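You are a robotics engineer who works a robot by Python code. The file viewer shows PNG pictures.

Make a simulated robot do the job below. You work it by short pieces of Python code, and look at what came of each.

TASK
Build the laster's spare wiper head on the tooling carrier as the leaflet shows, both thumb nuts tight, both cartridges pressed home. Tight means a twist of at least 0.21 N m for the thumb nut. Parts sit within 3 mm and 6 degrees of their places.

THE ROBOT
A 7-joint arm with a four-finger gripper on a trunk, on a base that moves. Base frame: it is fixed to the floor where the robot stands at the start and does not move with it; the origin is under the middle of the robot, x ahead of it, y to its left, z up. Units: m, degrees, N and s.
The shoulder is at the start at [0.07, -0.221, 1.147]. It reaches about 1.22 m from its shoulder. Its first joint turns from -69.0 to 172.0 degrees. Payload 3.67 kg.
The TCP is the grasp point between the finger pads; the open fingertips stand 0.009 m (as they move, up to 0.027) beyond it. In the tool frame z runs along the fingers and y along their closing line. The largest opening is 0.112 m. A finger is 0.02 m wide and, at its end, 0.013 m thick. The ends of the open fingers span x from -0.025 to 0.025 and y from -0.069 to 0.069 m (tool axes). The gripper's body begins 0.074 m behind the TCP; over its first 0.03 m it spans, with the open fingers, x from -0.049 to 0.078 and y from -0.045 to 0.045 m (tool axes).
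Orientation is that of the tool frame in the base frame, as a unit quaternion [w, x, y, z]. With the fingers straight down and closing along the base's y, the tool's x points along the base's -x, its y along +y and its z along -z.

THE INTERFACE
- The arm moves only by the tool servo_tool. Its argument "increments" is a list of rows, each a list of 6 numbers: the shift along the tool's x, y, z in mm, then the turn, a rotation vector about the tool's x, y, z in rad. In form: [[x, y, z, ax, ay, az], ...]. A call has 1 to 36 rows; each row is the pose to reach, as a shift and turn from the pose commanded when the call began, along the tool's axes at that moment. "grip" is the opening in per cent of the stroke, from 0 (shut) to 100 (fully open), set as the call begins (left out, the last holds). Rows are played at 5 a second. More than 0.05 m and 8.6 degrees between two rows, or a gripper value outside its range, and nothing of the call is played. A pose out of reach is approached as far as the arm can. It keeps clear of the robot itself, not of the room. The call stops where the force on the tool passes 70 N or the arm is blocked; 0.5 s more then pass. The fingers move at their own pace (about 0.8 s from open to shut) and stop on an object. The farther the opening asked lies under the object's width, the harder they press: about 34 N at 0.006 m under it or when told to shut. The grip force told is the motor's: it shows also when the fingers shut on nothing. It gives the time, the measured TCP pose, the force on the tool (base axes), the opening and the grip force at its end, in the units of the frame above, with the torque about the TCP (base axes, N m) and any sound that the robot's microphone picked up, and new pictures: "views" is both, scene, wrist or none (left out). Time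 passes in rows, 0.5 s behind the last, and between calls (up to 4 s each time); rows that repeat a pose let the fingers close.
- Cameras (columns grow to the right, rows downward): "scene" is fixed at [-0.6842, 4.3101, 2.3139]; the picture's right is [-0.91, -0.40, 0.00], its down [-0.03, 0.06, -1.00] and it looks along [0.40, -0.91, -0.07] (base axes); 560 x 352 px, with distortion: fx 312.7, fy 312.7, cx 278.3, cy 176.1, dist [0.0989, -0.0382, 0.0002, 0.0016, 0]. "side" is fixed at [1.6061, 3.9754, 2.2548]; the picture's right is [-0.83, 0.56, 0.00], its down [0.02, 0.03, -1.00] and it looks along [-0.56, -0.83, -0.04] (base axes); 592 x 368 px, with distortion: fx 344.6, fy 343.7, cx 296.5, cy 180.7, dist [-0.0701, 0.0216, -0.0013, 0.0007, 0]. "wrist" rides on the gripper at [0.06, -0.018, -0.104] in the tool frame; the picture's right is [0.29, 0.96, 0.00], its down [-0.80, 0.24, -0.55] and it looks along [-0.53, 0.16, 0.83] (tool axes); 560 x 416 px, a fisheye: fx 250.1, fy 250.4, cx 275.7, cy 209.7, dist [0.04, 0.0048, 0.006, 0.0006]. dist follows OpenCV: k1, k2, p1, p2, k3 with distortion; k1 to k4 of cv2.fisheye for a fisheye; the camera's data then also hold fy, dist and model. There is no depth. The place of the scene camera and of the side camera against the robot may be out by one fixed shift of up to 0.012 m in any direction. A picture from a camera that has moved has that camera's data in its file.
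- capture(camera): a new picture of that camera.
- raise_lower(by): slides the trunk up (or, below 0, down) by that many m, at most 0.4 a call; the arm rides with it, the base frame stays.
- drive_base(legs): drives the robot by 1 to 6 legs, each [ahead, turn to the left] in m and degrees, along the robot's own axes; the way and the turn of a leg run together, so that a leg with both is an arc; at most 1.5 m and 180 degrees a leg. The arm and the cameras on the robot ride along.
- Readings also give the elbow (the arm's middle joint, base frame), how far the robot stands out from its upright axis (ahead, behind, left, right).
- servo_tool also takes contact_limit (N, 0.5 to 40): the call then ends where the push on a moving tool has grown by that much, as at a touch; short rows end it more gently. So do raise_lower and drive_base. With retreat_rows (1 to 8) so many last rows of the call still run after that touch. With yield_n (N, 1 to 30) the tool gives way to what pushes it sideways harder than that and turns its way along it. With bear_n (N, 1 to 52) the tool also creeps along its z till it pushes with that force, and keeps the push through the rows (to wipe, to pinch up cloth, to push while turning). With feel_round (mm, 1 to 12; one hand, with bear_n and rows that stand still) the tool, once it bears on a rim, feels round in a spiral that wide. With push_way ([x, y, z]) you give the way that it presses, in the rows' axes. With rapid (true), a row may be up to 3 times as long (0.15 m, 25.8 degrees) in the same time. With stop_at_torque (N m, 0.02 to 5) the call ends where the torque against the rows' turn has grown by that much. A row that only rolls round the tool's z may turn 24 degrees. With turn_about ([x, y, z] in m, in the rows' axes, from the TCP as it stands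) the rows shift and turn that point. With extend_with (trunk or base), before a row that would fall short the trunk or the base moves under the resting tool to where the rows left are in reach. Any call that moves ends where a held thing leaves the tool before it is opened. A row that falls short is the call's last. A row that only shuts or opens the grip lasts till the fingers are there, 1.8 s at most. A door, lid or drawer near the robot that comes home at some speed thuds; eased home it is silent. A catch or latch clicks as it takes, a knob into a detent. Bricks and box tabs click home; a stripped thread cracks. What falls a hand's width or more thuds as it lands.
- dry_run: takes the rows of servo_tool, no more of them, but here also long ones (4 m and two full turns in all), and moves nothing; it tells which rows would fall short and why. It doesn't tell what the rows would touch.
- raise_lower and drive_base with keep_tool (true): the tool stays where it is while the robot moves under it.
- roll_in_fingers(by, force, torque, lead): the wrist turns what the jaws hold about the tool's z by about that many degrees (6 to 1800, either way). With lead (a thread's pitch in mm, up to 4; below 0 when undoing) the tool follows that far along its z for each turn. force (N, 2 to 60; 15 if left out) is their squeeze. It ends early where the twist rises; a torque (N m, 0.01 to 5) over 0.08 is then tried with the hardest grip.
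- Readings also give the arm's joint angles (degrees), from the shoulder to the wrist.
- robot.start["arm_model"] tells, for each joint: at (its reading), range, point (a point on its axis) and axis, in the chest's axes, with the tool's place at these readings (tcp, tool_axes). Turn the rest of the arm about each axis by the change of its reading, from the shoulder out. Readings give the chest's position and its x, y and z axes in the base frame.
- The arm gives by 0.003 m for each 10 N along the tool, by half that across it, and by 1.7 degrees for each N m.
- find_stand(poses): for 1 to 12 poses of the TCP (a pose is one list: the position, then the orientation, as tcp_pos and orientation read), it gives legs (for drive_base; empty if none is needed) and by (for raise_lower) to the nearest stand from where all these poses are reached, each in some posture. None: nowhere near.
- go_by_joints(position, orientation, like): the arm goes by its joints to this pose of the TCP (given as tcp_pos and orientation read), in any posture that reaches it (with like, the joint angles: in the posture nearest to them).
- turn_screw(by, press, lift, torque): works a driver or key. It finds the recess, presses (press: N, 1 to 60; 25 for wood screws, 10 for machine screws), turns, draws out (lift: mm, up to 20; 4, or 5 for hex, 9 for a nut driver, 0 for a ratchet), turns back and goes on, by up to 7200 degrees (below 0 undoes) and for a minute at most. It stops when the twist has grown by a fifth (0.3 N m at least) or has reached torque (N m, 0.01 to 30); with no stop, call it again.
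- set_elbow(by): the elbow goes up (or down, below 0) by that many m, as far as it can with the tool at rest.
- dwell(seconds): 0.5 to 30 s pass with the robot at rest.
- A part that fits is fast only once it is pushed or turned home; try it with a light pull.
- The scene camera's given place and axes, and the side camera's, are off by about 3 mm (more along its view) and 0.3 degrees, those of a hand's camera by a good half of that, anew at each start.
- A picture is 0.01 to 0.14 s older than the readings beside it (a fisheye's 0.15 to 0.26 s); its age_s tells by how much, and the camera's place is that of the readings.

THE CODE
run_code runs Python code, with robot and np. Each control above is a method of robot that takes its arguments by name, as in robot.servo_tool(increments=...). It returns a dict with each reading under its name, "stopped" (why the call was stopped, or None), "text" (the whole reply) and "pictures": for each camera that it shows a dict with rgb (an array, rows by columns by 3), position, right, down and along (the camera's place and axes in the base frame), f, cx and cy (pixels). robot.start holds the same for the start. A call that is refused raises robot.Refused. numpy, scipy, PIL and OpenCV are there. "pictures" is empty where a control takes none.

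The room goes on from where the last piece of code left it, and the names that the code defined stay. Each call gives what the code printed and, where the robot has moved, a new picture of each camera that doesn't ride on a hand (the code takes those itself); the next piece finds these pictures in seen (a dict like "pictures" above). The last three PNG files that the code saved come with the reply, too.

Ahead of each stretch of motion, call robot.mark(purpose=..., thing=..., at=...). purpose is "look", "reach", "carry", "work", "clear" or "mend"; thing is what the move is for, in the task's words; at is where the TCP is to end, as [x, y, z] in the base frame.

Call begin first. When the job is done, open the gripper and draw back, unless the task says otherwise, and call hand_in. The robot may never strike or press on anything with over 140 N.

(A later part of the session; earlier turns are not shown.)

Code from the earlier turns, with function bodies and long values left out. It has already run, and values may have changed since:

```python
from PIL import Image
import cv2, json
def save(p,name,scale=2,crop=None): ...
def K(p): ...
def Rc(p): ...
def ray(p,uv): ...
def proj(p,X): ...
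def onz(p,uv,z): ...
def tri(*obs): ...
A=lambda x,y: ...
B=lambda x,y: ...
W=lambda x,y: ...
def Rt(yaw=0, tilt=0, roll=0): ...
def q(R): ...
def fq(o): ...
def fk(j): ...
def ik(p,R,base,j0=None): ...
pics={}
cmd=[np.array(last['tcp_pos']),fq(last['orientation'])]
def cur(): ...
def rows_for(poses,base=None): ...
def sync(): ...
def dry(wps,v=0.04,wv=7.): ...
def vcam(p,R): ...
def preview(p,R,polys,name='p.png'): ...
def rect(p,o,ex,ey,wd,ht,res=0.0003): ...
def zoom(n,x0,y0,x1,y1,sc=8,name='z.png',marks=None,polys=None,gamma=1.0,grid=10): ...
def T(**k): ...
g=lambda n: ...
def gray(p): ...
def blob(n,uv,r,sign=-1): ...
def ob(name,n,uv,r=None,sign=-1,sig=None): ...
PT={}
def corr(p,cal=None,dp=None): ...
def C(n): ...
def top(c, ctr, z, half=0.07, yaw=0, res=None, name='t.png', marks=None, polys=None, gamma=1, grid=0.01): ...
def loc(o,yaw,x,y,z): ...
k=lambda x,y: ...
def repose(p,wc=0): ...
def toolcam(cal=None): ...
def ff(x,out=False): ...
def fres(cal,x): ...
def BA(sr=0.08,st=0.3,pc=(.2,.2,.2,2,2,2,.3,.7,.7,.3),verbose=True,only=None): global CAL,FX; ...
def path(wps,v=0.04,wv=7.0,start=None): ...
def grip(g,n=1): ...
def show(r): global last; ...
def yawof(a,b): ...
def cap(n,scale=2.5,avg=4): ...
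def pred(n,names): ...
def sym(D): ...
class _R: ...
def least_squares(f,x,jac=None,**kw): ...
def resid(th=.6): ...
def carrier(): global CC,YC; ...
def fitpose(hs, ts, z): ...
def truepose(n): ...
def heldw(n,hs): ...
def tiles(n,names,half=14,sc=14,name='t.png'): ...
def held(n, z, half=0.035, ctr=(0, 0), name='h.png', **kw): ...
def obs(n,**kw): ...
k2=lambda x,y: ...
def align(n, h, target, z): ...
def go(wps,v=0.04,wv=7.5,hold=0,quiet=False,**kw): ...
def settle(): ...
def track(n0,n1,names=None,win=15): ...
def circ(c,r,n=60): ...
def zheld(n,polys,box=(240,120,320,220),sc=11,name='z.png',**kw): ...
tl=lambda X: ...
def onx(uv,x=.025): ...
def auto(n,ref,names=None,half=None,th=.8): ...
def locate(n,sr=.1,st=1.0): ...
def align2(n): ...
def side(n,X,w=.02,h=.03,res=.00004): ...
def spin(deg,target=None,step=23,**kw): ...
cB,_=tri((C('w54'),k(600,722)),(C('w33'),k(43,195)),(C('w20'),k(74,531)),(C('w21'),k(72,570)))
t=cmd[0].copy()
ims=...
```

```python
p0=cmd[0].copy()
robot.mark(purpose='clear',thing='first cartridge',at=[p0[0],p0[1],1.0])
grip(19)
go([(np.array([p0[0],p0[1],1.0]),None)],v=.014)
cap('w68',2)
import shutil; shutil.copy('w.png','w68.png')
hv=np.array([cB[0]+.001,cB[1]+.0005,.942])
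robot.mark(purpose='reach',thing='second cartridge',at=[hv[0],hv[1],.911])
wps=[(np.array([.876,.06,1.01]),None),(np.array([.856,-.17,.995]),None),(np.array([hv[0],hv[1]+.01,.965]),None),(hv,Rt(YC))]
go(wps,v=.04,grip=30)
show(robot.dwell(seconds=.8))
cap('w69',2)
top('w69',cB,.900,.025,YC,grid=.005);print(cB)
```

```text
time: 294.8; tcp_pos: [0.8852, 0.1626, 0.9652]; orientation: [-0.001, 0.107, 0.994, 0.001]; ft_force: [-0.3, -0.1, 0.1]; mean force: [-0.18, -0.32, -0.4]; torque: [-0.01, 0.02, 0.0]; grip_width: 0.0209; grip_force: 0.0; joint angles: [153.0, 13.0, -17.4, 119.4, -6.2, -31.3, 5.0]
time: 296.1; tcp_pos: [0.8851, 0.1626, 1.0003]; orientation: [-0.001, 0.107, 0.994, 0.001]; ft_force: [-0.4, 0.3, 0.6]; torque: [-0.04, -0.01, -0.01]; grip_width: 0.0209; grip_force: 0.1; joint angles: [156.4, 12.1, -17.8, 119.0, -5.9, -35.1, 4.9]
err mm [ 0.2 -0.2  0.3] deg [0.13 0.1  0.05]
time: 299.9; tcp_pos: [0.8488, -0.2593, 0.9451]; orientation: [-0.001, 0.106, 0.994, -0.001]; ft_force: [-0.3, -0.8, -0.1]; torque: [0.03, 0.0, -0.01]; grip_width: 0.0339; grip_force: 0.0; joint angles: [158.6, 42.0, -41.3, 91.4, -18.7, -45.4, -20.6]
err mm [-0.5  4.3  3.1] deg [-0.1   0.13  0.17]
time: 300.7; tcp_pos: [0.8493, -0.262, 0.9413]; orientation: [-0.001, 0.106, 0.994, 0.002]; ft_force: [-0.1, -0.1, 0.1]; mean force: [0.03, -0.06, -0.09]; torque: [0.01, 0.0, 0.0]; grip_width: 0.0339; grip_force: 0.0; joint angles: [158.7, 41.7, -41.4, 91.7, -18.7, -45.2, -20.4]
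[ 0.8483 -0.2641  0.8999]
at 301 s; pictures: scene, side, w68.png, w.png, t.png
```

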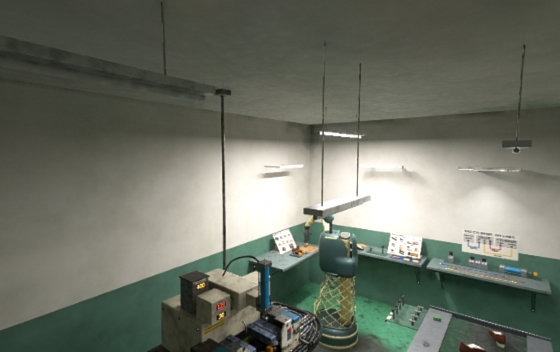

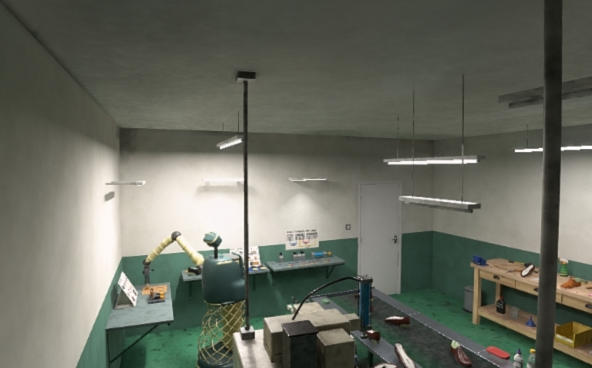

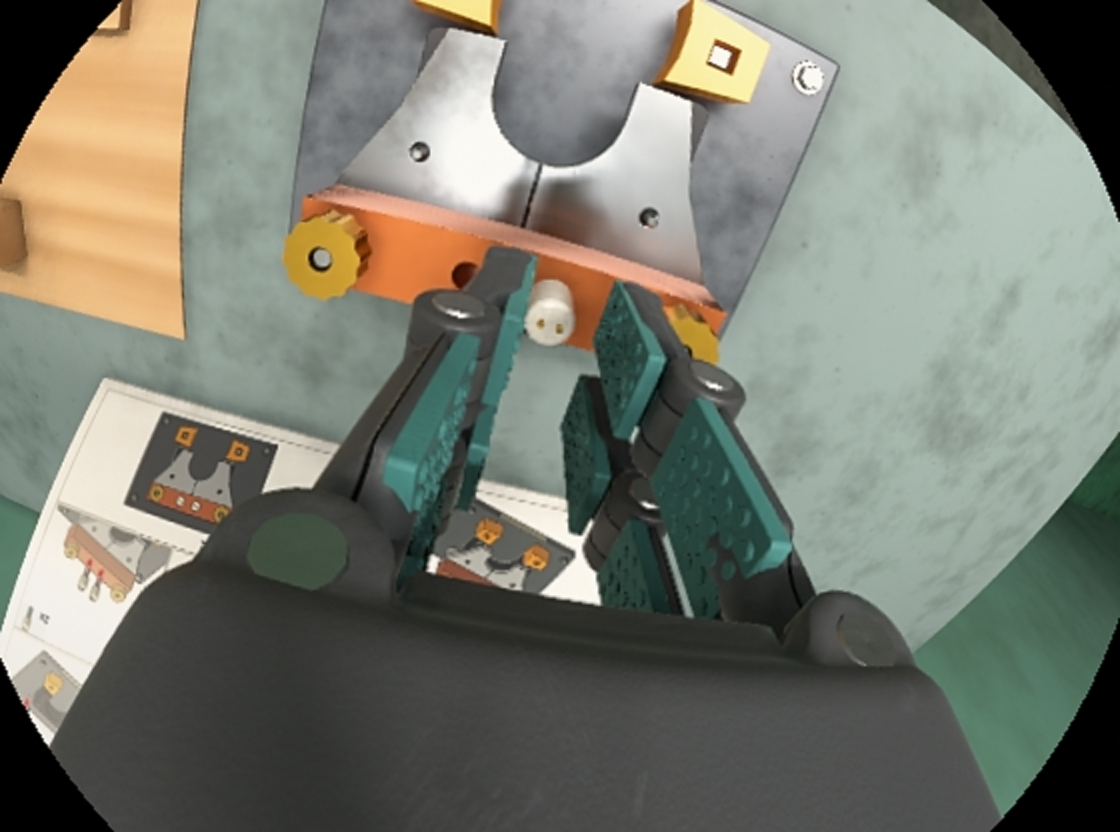

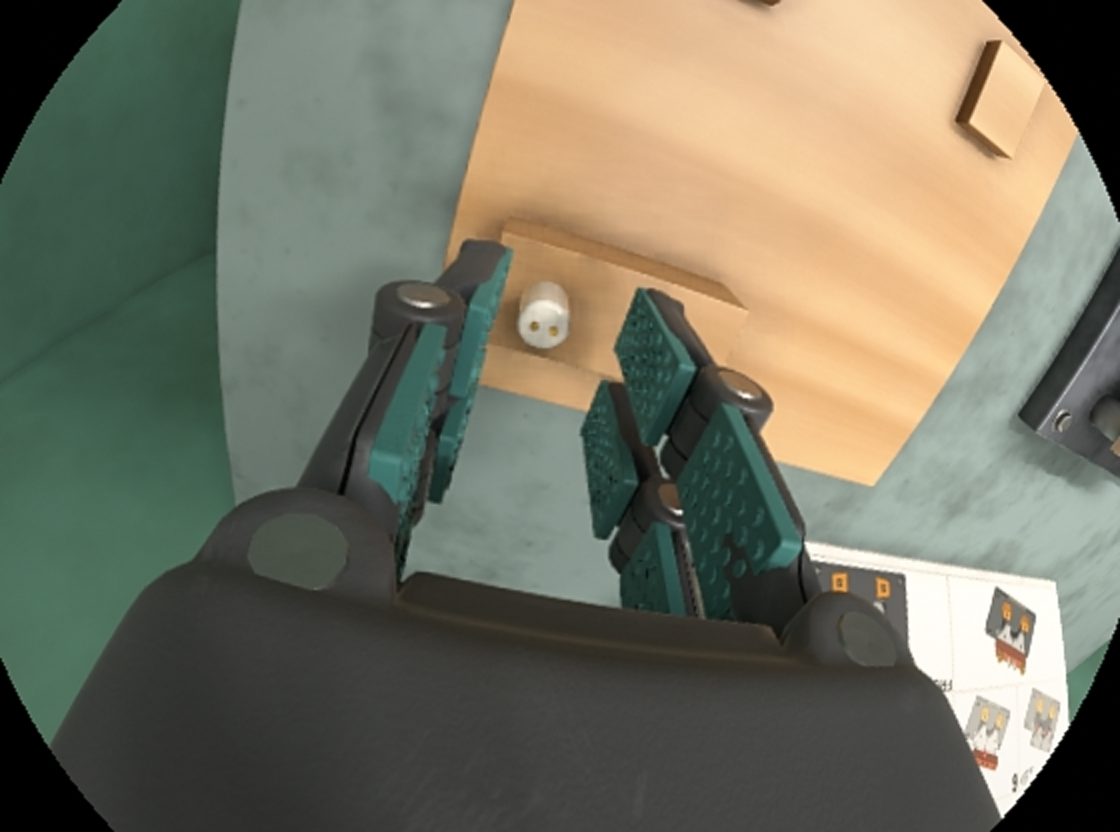

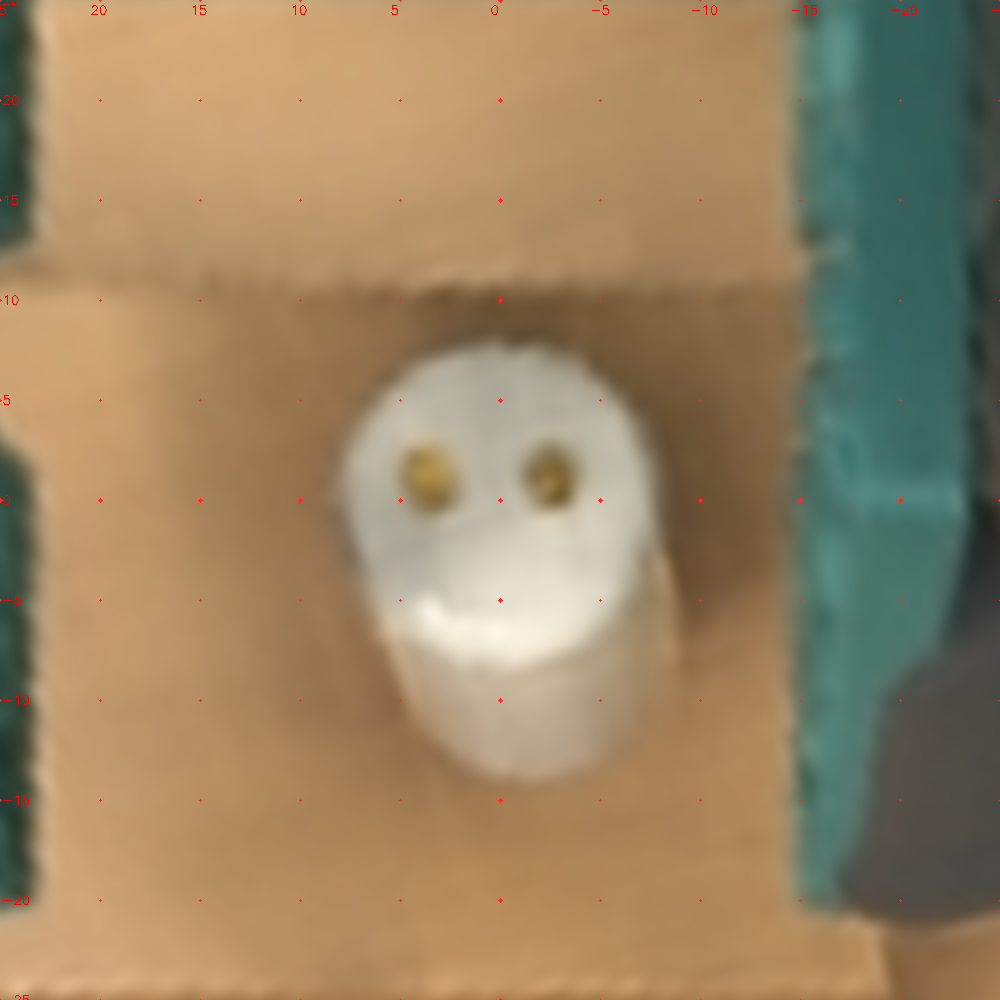

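```python
print(truepose('w69')[0],cmd[0])
g=np.array([cB[0]-.0002,cB[1]-.0003,.911])
robot.mark(purpose='reach',thing='second cartridge',at=list(g))
r=go([(g,Rt(YC))],v=.012,hold=1,contact_limit=6)
cap('w70',2)
held('w70',.011,.025,grid=.005)
```

```text
[ 0.8493 -0.262   0.9413] [ 0.8493 -0.2636  0.942 ]
time: 303.5; tcp_pos: [0.8471, -0.2667, 0.9113]; orientation: [0.0, 0.106, 0.994, 0.002]; ft_force: [-0.1, -0.4, -0.2]; torque: [-0.02, -0.01, 0.01]; grip_width: 0.0339; grip_force: 0.1; joint angles: [156.4, 44.0, -40.7, 90.9, -18.9, -43.2, -20.8]
err mm [-1.  -2.3  0.3] deg [ 0.23 -0.02  0.17]
at 304 s; pictures: scene, side, w.png, h.png
```

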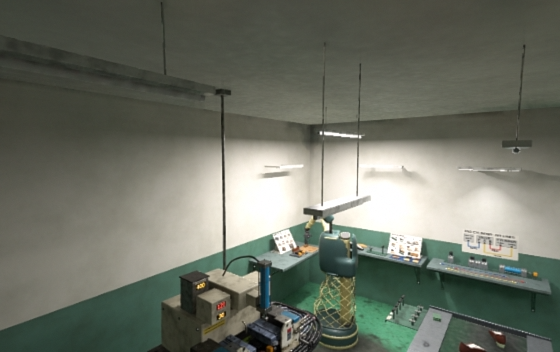

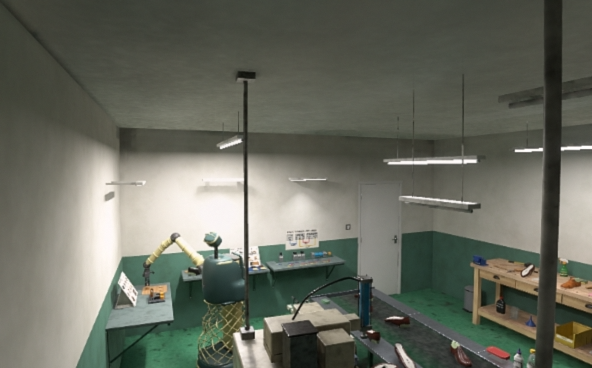

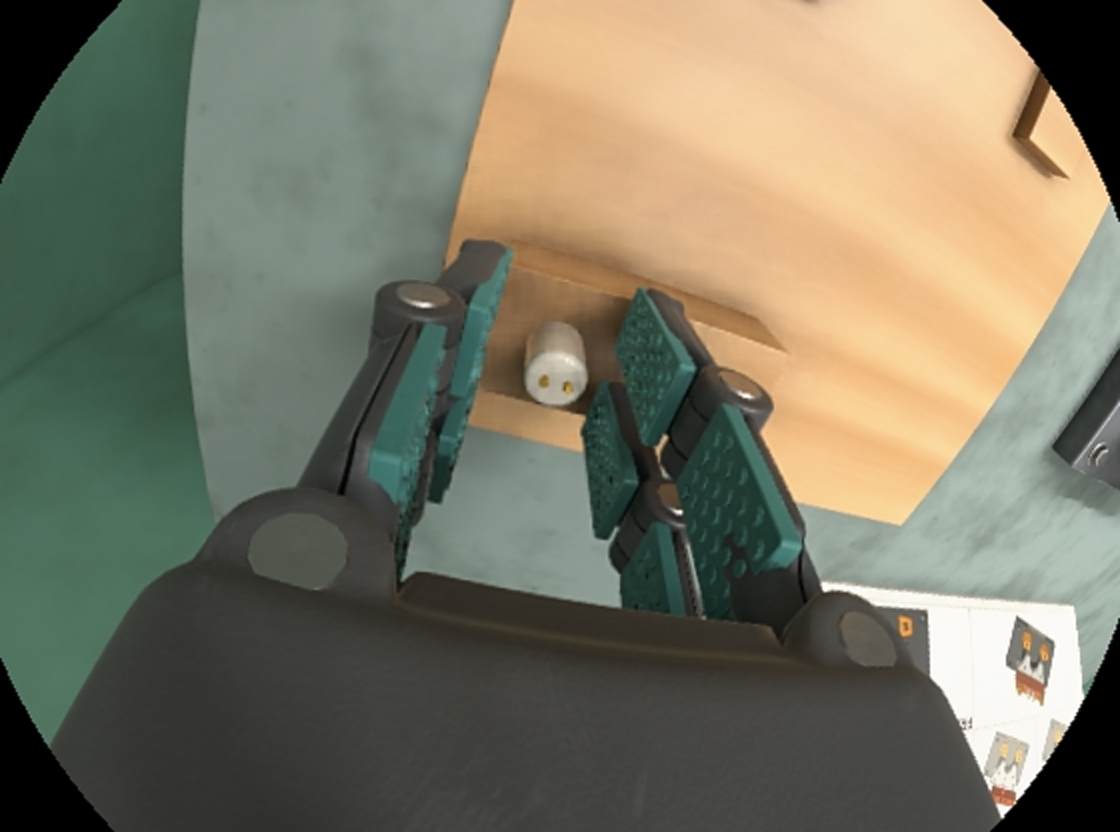

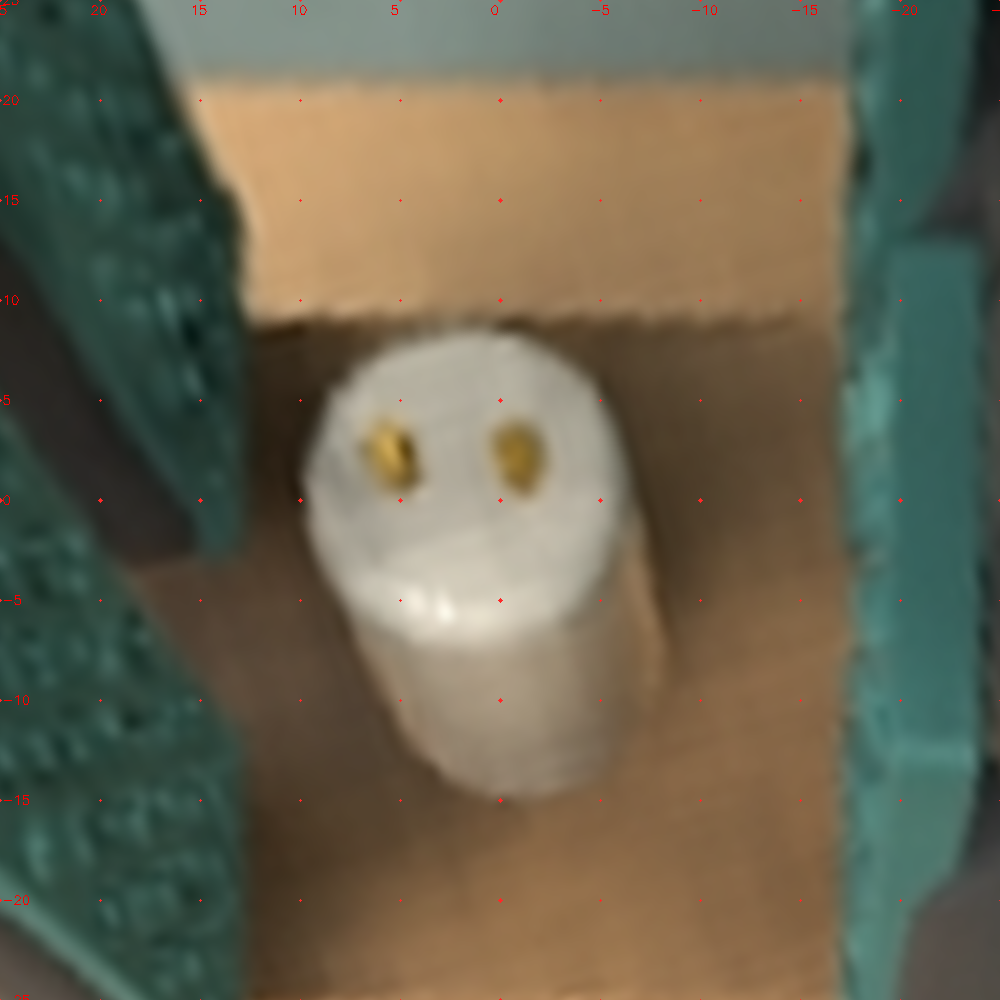

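```python
g=loc(cmd[0],YC,.0003,.0016,0);g[2]=.911;print(g,cmd[0])
go([(g,None)],v=.01)
grip(0)
cap('w71',2)
robot.mark(purpose='carry',thing='second cartridge',at=[PT['boreR'][0],PT['boreR'][1],.9725])
r=go([(g+[0,0,.036],None)],v=.005,contact_limit=15)
cap('w72',2)
ims=[np.array(Image.fromarray(pics[n]['rgb'][130:220,245:310]).resize((65*6,90*6),Image.BICUBIC)) for n in ['w63','w71','w72']]
Image.fromarray(np.hstack(ims)).save('z.png')
```

```text
[ 0.8487 -0.2629  0.911 ] [ 0.8481 -0.2644  0.911 ]
time: 304.2; tcp_pos: [0.8493, -0.2648, 0.9111]; orientation: [-0.001, 0.106, 0.994, 0.001]; ft_force: [-0.8, 0.1, -1.0]; torque: [0.04, 0.01, 0.0]; grip_width: 0.0339; grip_force: 0.0; joint angles: [156.1, 44.1, -40.5, 90.8, -18.9, -43.3, -20.8]
err mm [ 0.6 -1.9  0.1] deg [0.13 0.1  0.17]
time: 305.4; tcp_pos: [0.8493, -0.2652, 0.9108]; orientation: [-0.002, 0.106, 0.994, 0.001]; ft_force: [-1.0, -1.8, 0.0]; mean force: [-0.53, -1.06, 0.55]; torque: [-0.06, 0.03, -0.04]; grip_width: 0.0118; grip_force: 33.9; joint angles: [156.1, 43.8, -40.5, 90.9, -18.9, -43.2, -20.7]
time: 308.1; tcp_pos: [0.8488, -0.2686, 0.9445]; orientation: [-0.002, 0.107, 0.994, 0.001]; ft_force: [-0.3, -0.5, -0.8]; torque: [0.02, -0.03, 0.02]; grip_width: 0.0118; grip_force: 33.5; joint angles: [159.0, 42.1, -41.5, 91.1, -19.1, -46.0, -20.5]
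err mm [ 0.1 -5.7 -2.5] deg [0.14 0.22 0.05]
at 308 s; pictures: scene, side, w.png, z.png
```

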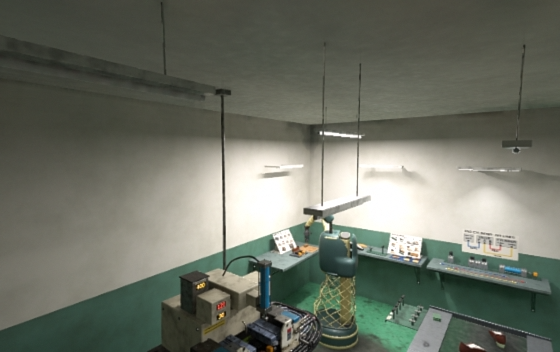

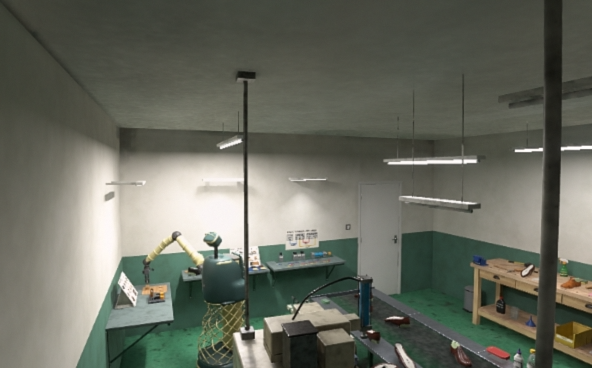

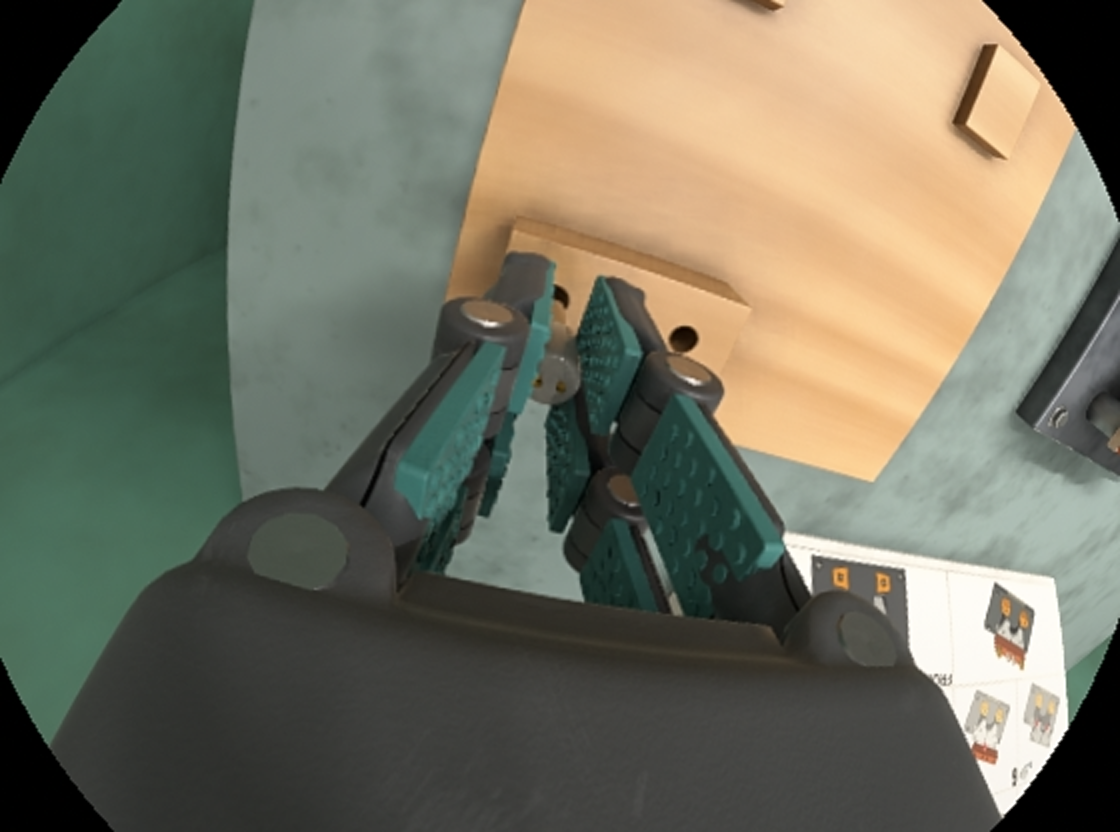

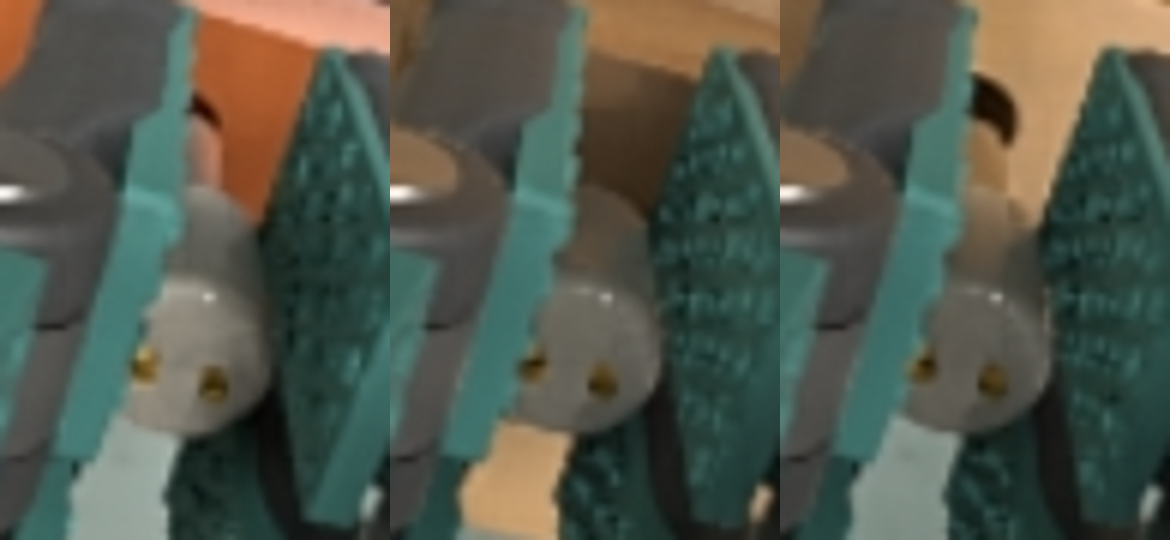

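```python
c=toolcam();c['rgb']=pics['w72']['rgb']
res=.00008
im=rect(c,np.array([.0245,-.04,.035]),np.array([0,1.,0]),np.array([0,0,-1.]),.08,.08,res).copy()
for y in range(-40,41,5):
    u=int((y/1000+.04)/res);cv2.putText(im,str(y),(u-8,12),0,.4,(255,0,0),1)
    for z in range(-45,36,5):
        v=int((.035-z/1000)/res);cv2.circle(im,(u,v),1,(255,0,0),-1)
        if y==-40: cv2.putText(im,str(z),(2,v+4),0,.4,(255,0,0),1)
Image.fromarray(im).save('z.png')
```

```text
at 308 s; pictures: z.png
```

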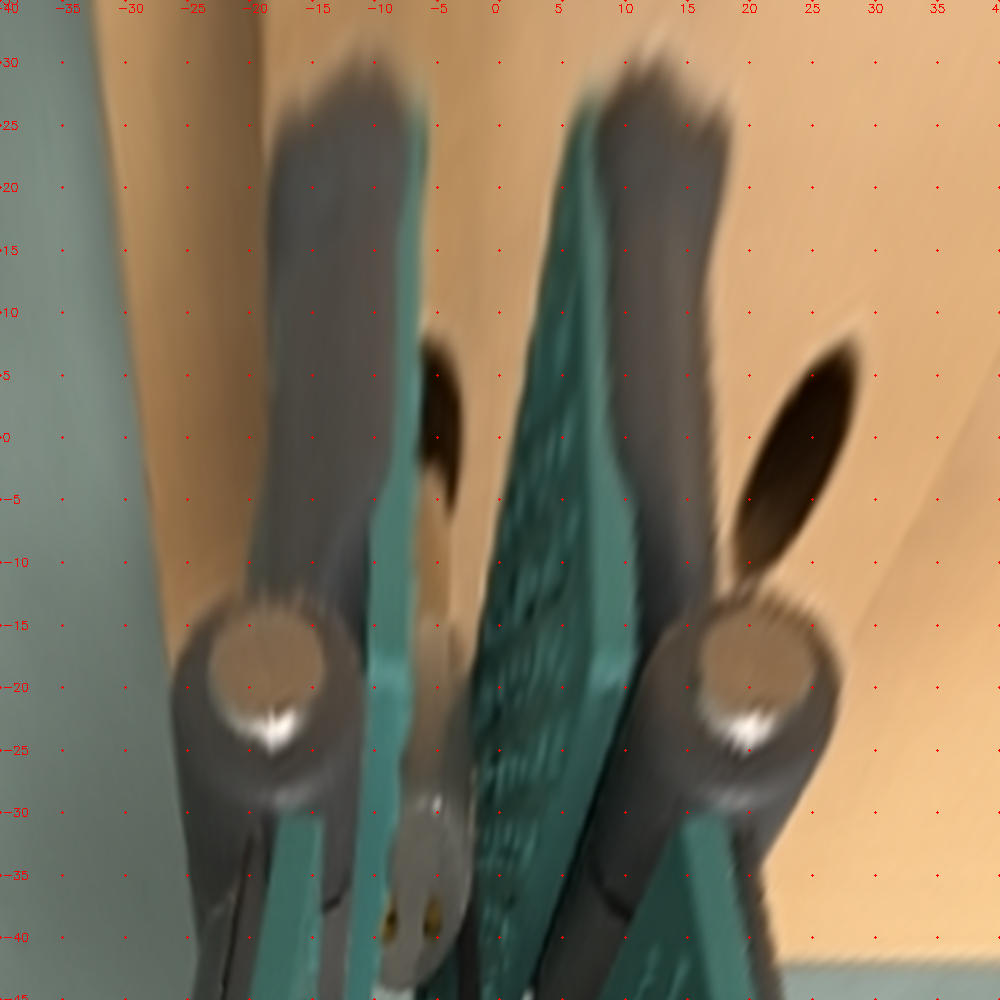

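```python
bR=PT['boreR']+np.array([.0005,.0001,0])
hv=np.array([bR[0],bR[1],1.003])
robot.mark(purpose='carry',thing='second cartridge',at=[bR[0],bR[1],.9725])
go([(np.array([.851,-.24,.985]),None),(np.array([.868,0,1.035]),None),(np.array([hv[0]-.002,hv[1]-.015,1.028]),None),(hv+[0,0,.012],None),(hv,Rt(YC))],v=.035)
show(robot.dwell(seconds=.8))
cap('w73',2)
auto('w73','w63',['postL','washFL','pinR','pinL','studR']);locate('w73');print(truepose('w73')[0],cmd[0])
ims=[np.array(Image.fromarray(pics[n]['rgb'][130:220,245:310]).resize((65*8,90*8),Image.BICUBIC)) for n in ['w63','w73']]
Image.fromarray(np.hstack(ims)).save('z.png');print(truepose('w63')[0])
```

```text
time: 311.4; tcp_pos: [0.8782, 0.1335, 1.0037]; orientation: [-0.001, 0.107, 0.994, 0.0]; ft_force: [-0.1, 0.6, -0.1]; torque: [-0.03, -0.01, -0.04]; grip_width: 0.0118; grip_force: 33.6; joint angles: [156.5, 11.4, -21.9, 118.8, -1.9, -35.4, -1.9]
err mm [-0.4  0.2  0.7] deg [0.01 0.11 0.05]
time: 312.2; tcp_pos: [0.8782, 0.1331, 1.0037]; orientation: [-0.002, 0.107, 0.994, 0.001]; ft_force: [-0.3, -0.1, -0.1]; mean force: [-0.24, -0.18, -0.36]; torque: [-0.02, 0.02, -0.04]; grip_width: 0.0118; grip_force: 33.2; joint angles: [156.5, 11.4, -21.9, 118.8, -1.9, -35.4, -1.9]
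postL 0.95 [0.1 0.6] | washFL 0.92 [0.2 0.8] | pinR 0.74 [-0.2 -0.3] | pinL 0.9 [0.4 0.4] | studR 0.95 [0.3 0.1] | 
w73 ['postL', 'washFL', 'pinL', 'studR'] [-0.04  0.01  0.06 -0.06 -0.15 -0.32] res px 0.16
[0.8781 0.1329 1.0034] [0.8786 0.1333 1.003 ]
[0.8828 0.1638 1.0021]
at 312 s; pictures: scene, side, w.png, z.png
```

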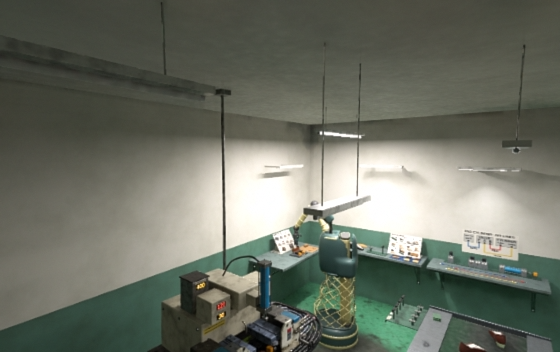

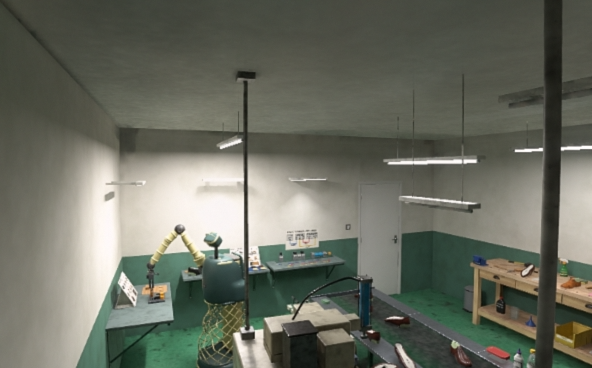

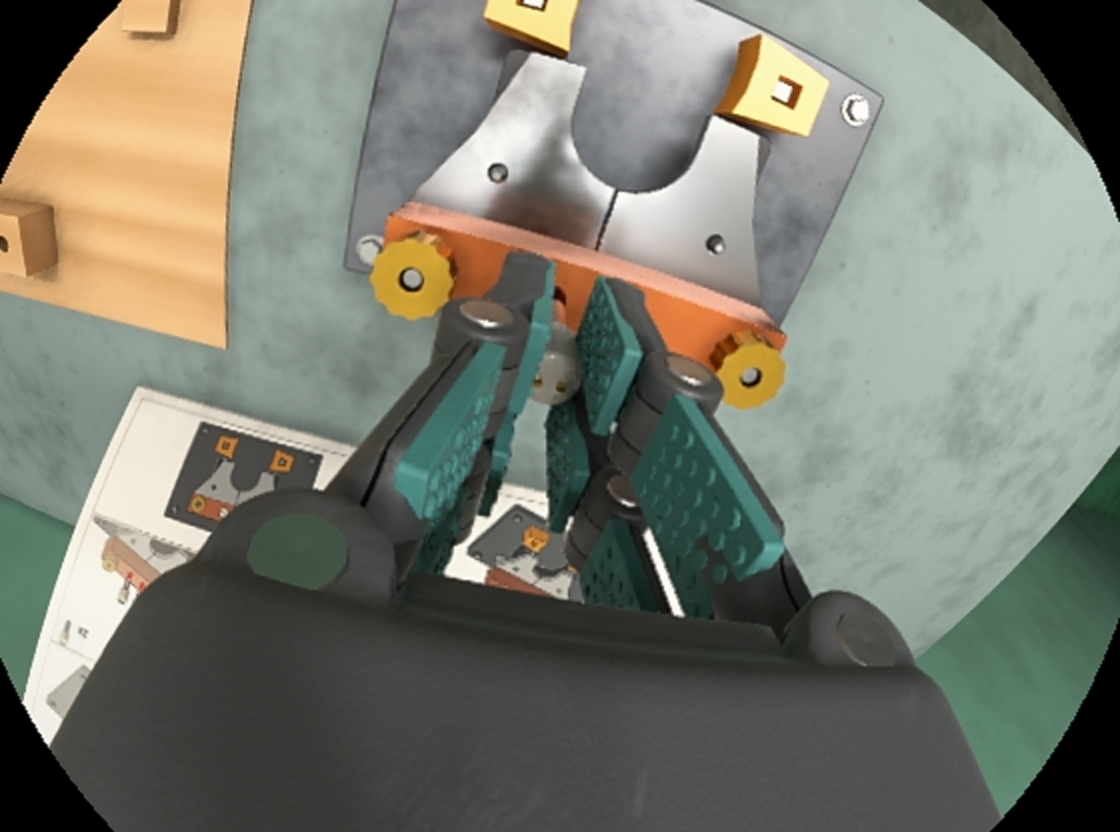

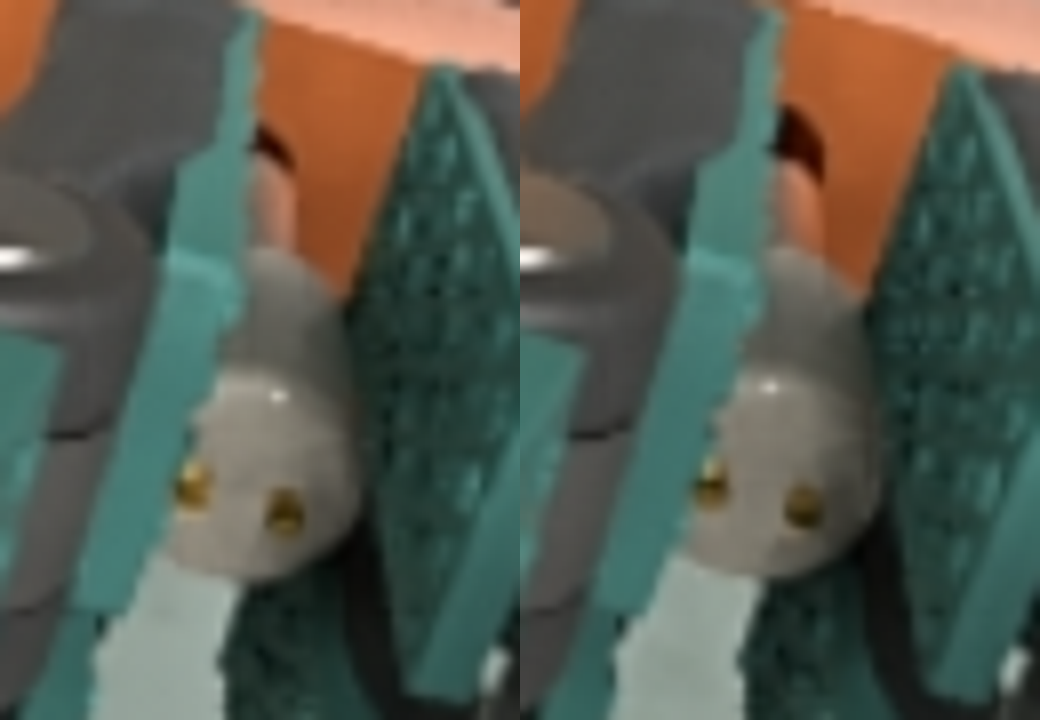

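```python
cmd[0]=truepose('w73')[0]
t=np.array([.8786,.1334,.9735])
r=go([(np.array([t[0],t[1],.997]),None),(t,None)],v=.003,hold=1,contact_limit=6)
cap('w74',2)
auto('w74','w73');locate('w74');print(truepose('w74')[0],cmd[0])
ims=[np.array(Image.fromarray(pics[n]['rgb'][130:220,245:310]).resize((65*8,90*8),Image.BICUBIC)) for n in ['w65','w74']]
Image.fromarray(np.hstack(ims)).save('z.png')
```

```text
time: 315.0; tcp_pos: [0.8794, 0.1327, 0.9744]; orientation: [-0.003, 0.106, 0.994, 0.001]; ft_force: [-3.2, 1.1, 3.2]; torque: [0.01, 0.14, -0.01]; grip_width: 0.0118; grip_force: 33.7; joint angles: [153.8, 12.4, -21.4, 119.0, -1.8, -32.6, -1.9]
err mm [ 0.8 -0.7  0.9] deg [0.15 0.33 0.17]
postL 0.99 [ 0.7 -0.6] | washFL 0.95 [ 0.6 -0.7] | pinL 0.95 [ 0.5 -0.7] | studR 0.98 [ 0.8 -0.4] | 
w74 ['postL', 'washFL', 'pinL', 'studR'] [ 0.02 -0.01 -0.02 -0.73  0.47  0.14] res px 0.28
[0.8787 0.1332 0.9746] [0.8786 0.1334 0.9735]
at 315 s; pictures: scene, side, w.png, z.png
```

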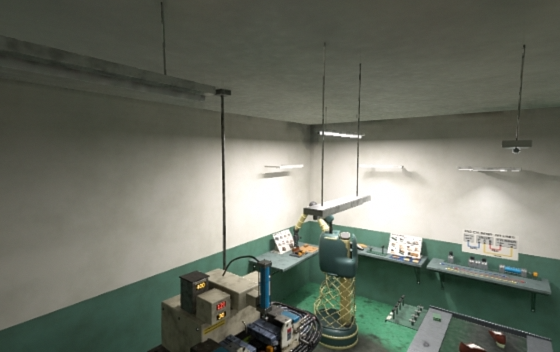

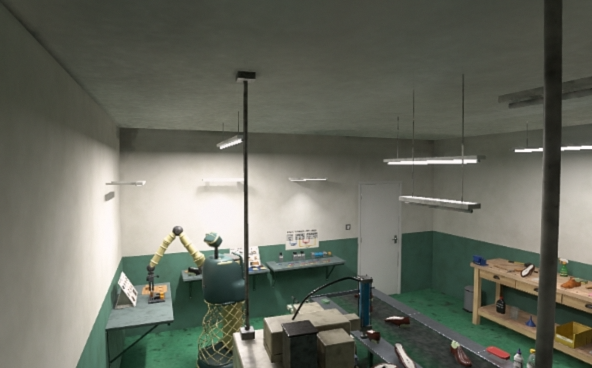

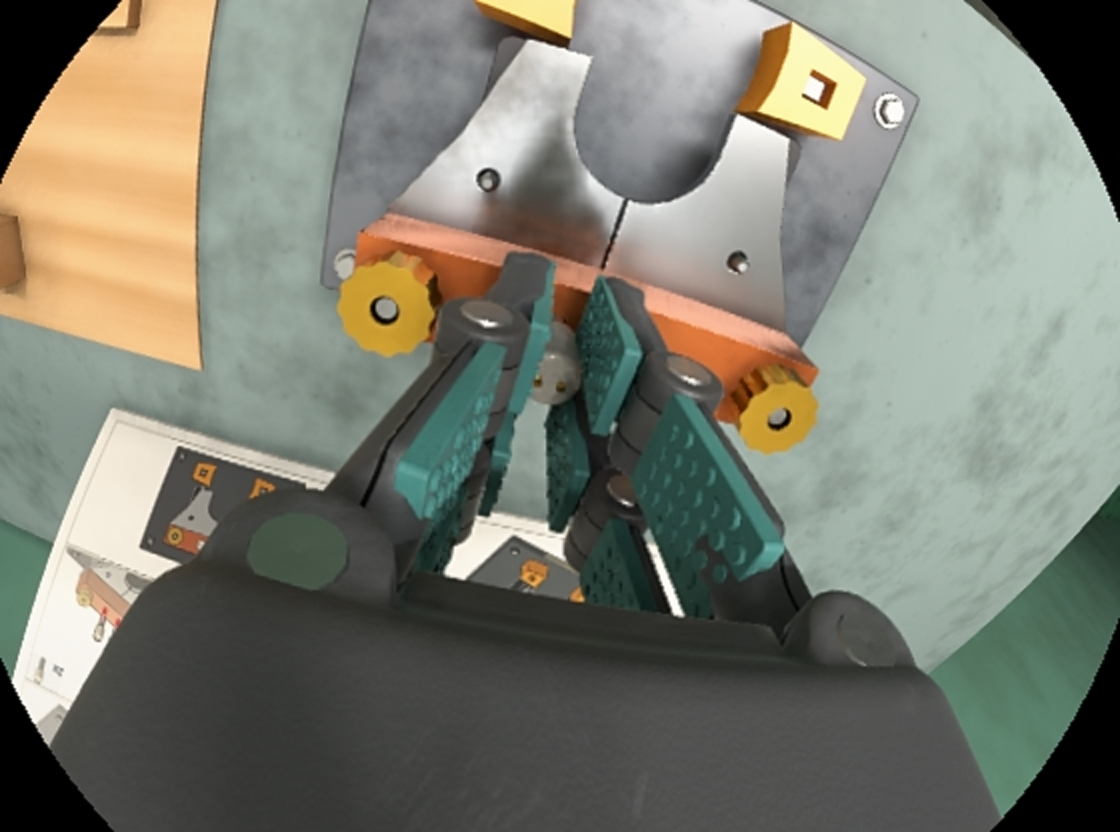

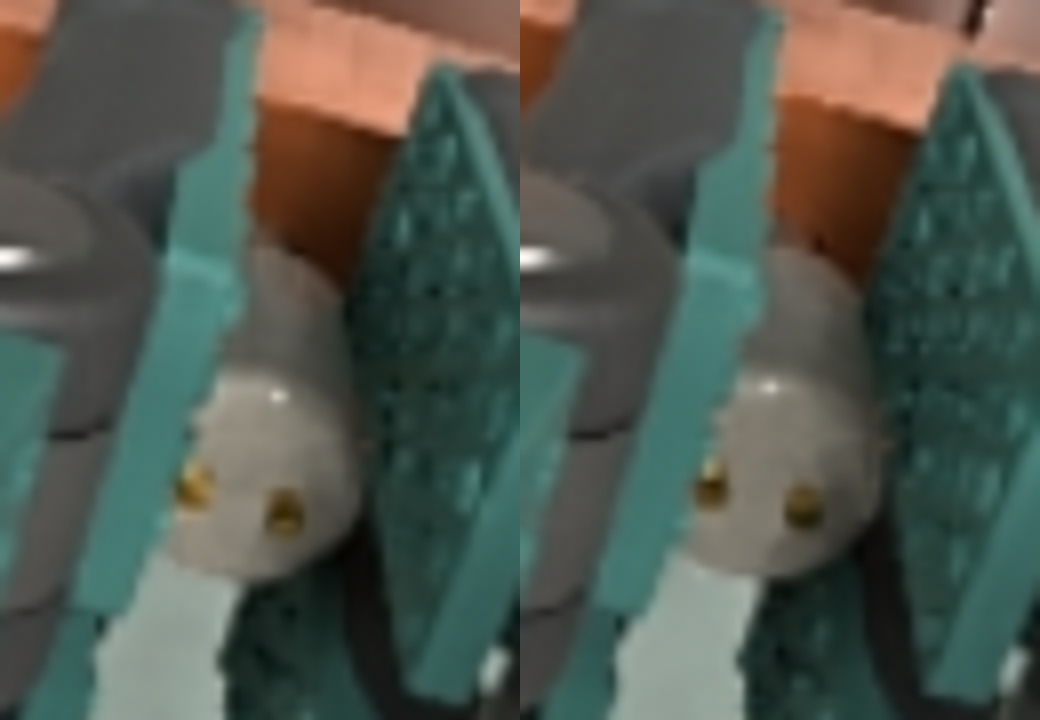

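```python
t=cmd[0].copy(); t[0]-=.0004; t[1]+=.0001; t[2]=.958
robot.mark(purpose='work',thing='second cartridge',at=[t[0],t[1],.9635])
r=go([(t,None)],v=.002,hold=2,contact_limit=28)
cap('w75',2)
auto('w75','w73');locate('w75');print(truepose('w75')[0])
ims=[np.array(Image.fromarray(pics[n]['rgb'][130:220,245:310]).resize((65*8,90*8),Image.BICUBIC)) for n in ['w66','w75']]
Image.fromarray(np.hstack(ims)).save('z.png')
```

```text
time: 317.6; tcp_pos: [0.8778, 0.133, 0.9626]; orientation: [0.001, 0.107, 0.994, 0.0]; ft_force: [0.2, -1.5, 13.3]; mean force: [0.24, -1.25, 12.62]; torque: [-0.07, -0.02, -0.01]; grip_width: 0.0118; grip_force: 34.3; joint angles: [152.8, 12.6, -21.3, 119.4, -1.8, -30.8, -1.9]; heard: snap
err mm [-0.4 -0.5  4.6] deg [-0.01 -0.11  0.05]
postL 0.99 [-0.2 -0.5] | washFL 0.94 [-0.1 -0.5] | pinL 0.93 [-0.5 -0.5] | studR 0.97 [-0.6 -0.2] | 
w75 ['postL', 'washFL', 'pinL', 'studR'] [-0.02 -0.    0.07  0.38  0.33  0.4 ] res px 0.21
[0.8782 0.1334 0.963 ]
at 318 s; pictures: scene, side, w.png, z.png
```

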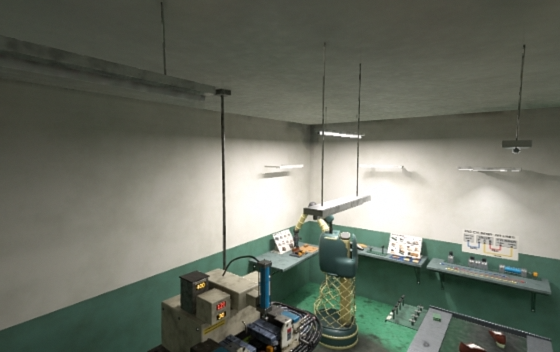

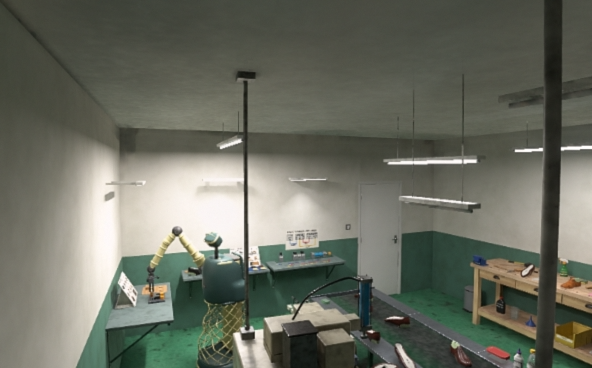

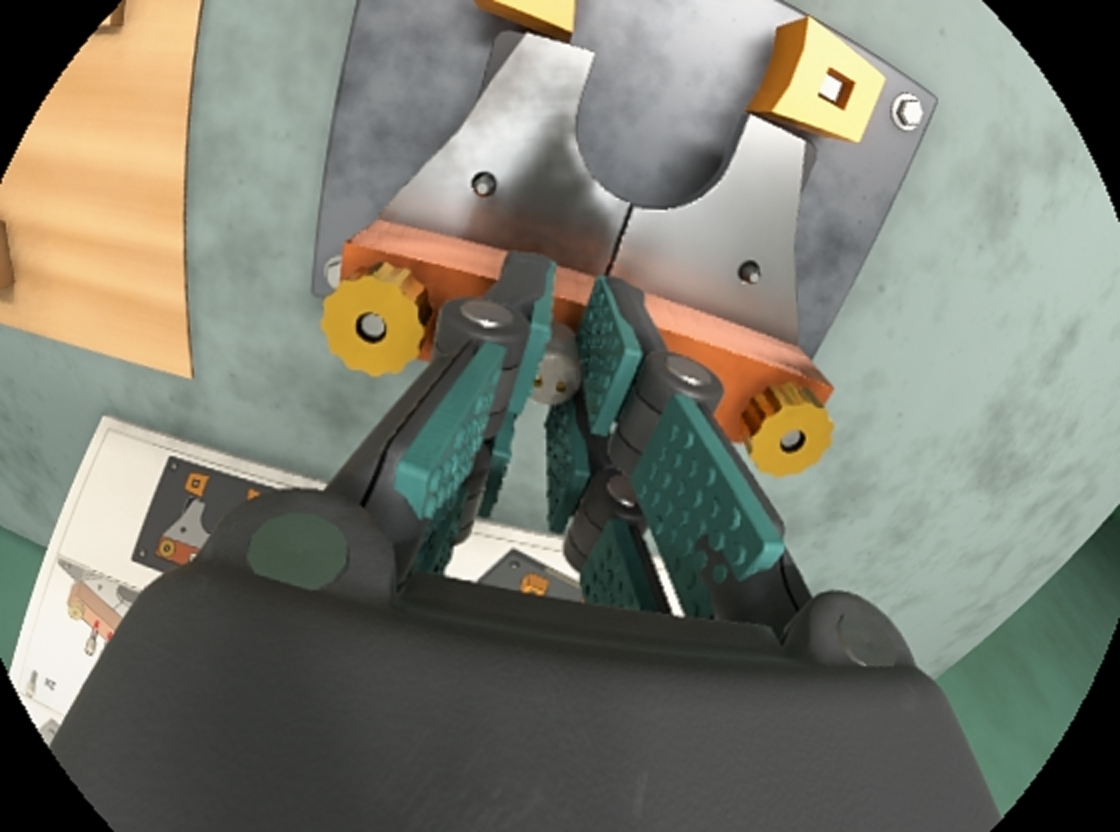

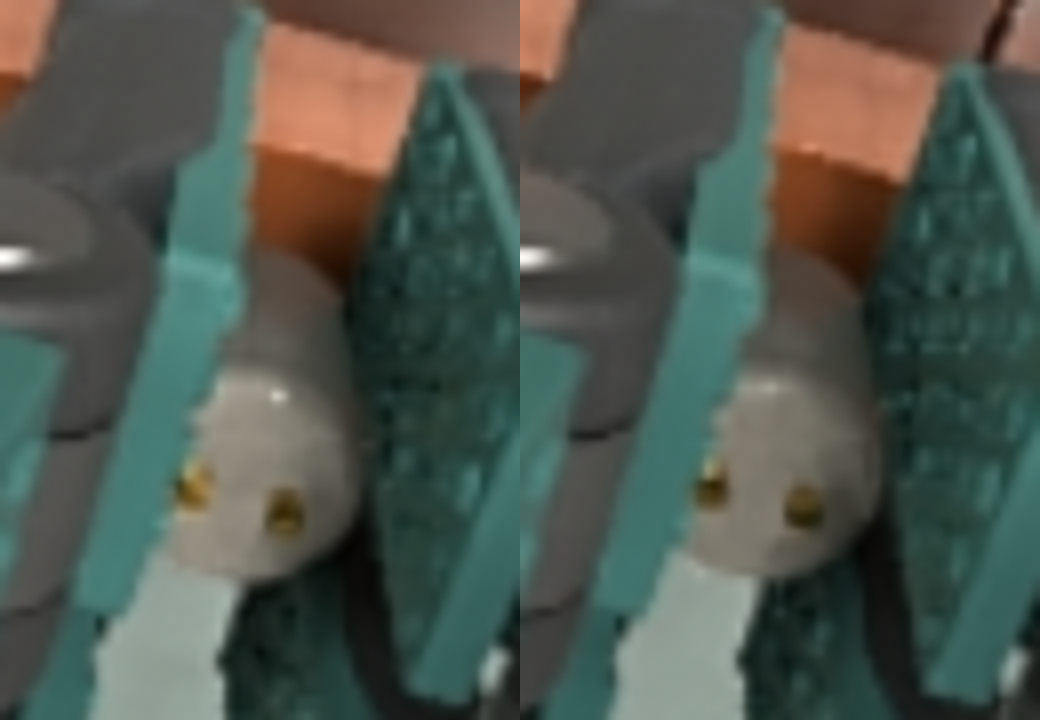

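```python
t=cmd[0].copy(); t[2]=.9658
robot.mark(purpose='work',thing='second cartridge (light pull check)',at=list(t))
r=go([(t,None)],v=.002,hold=3)
cap('w76',2)
auto('w76','w73');locate('w76');print(truepose('w76')[0])
```

```text
time: 319.5; tcp_pos: [0.8781, 0.1327, 0.9627]; orientation: [-0.003, 0.106, 0.994, 0.003]; ft_force: [-1.1, 2.1, -7.6]; mean force: [-1.31, 2.45, -7.53]; torque: [0.12, 0.05, 0.03]; grip_width: 0.0118; grip_force: 34.1; joint angles: [153.0, 12.9, -21.3, 119.3, -1.8, -31.3, -2.0]
err mm [-0.1 -0.8 -3.1] deg [0.38 0.3  0.17]
postL 0.98 [-0.5 -0.4] | washFL 0.95 [-0.5 -0.4] | pinL 0.86 [-0.6 -0.5] | studR 0.97 [-0.4 -0.3] | 
w76 ['postL', 'washFL', 'pinL', 'studR'] [-0.   -0.04  0.    0.37  0.37  0.07] res px 0.25
[0.8785 0.1331 0.9628]
at 320 s; pictures: scene, side, w.png
```

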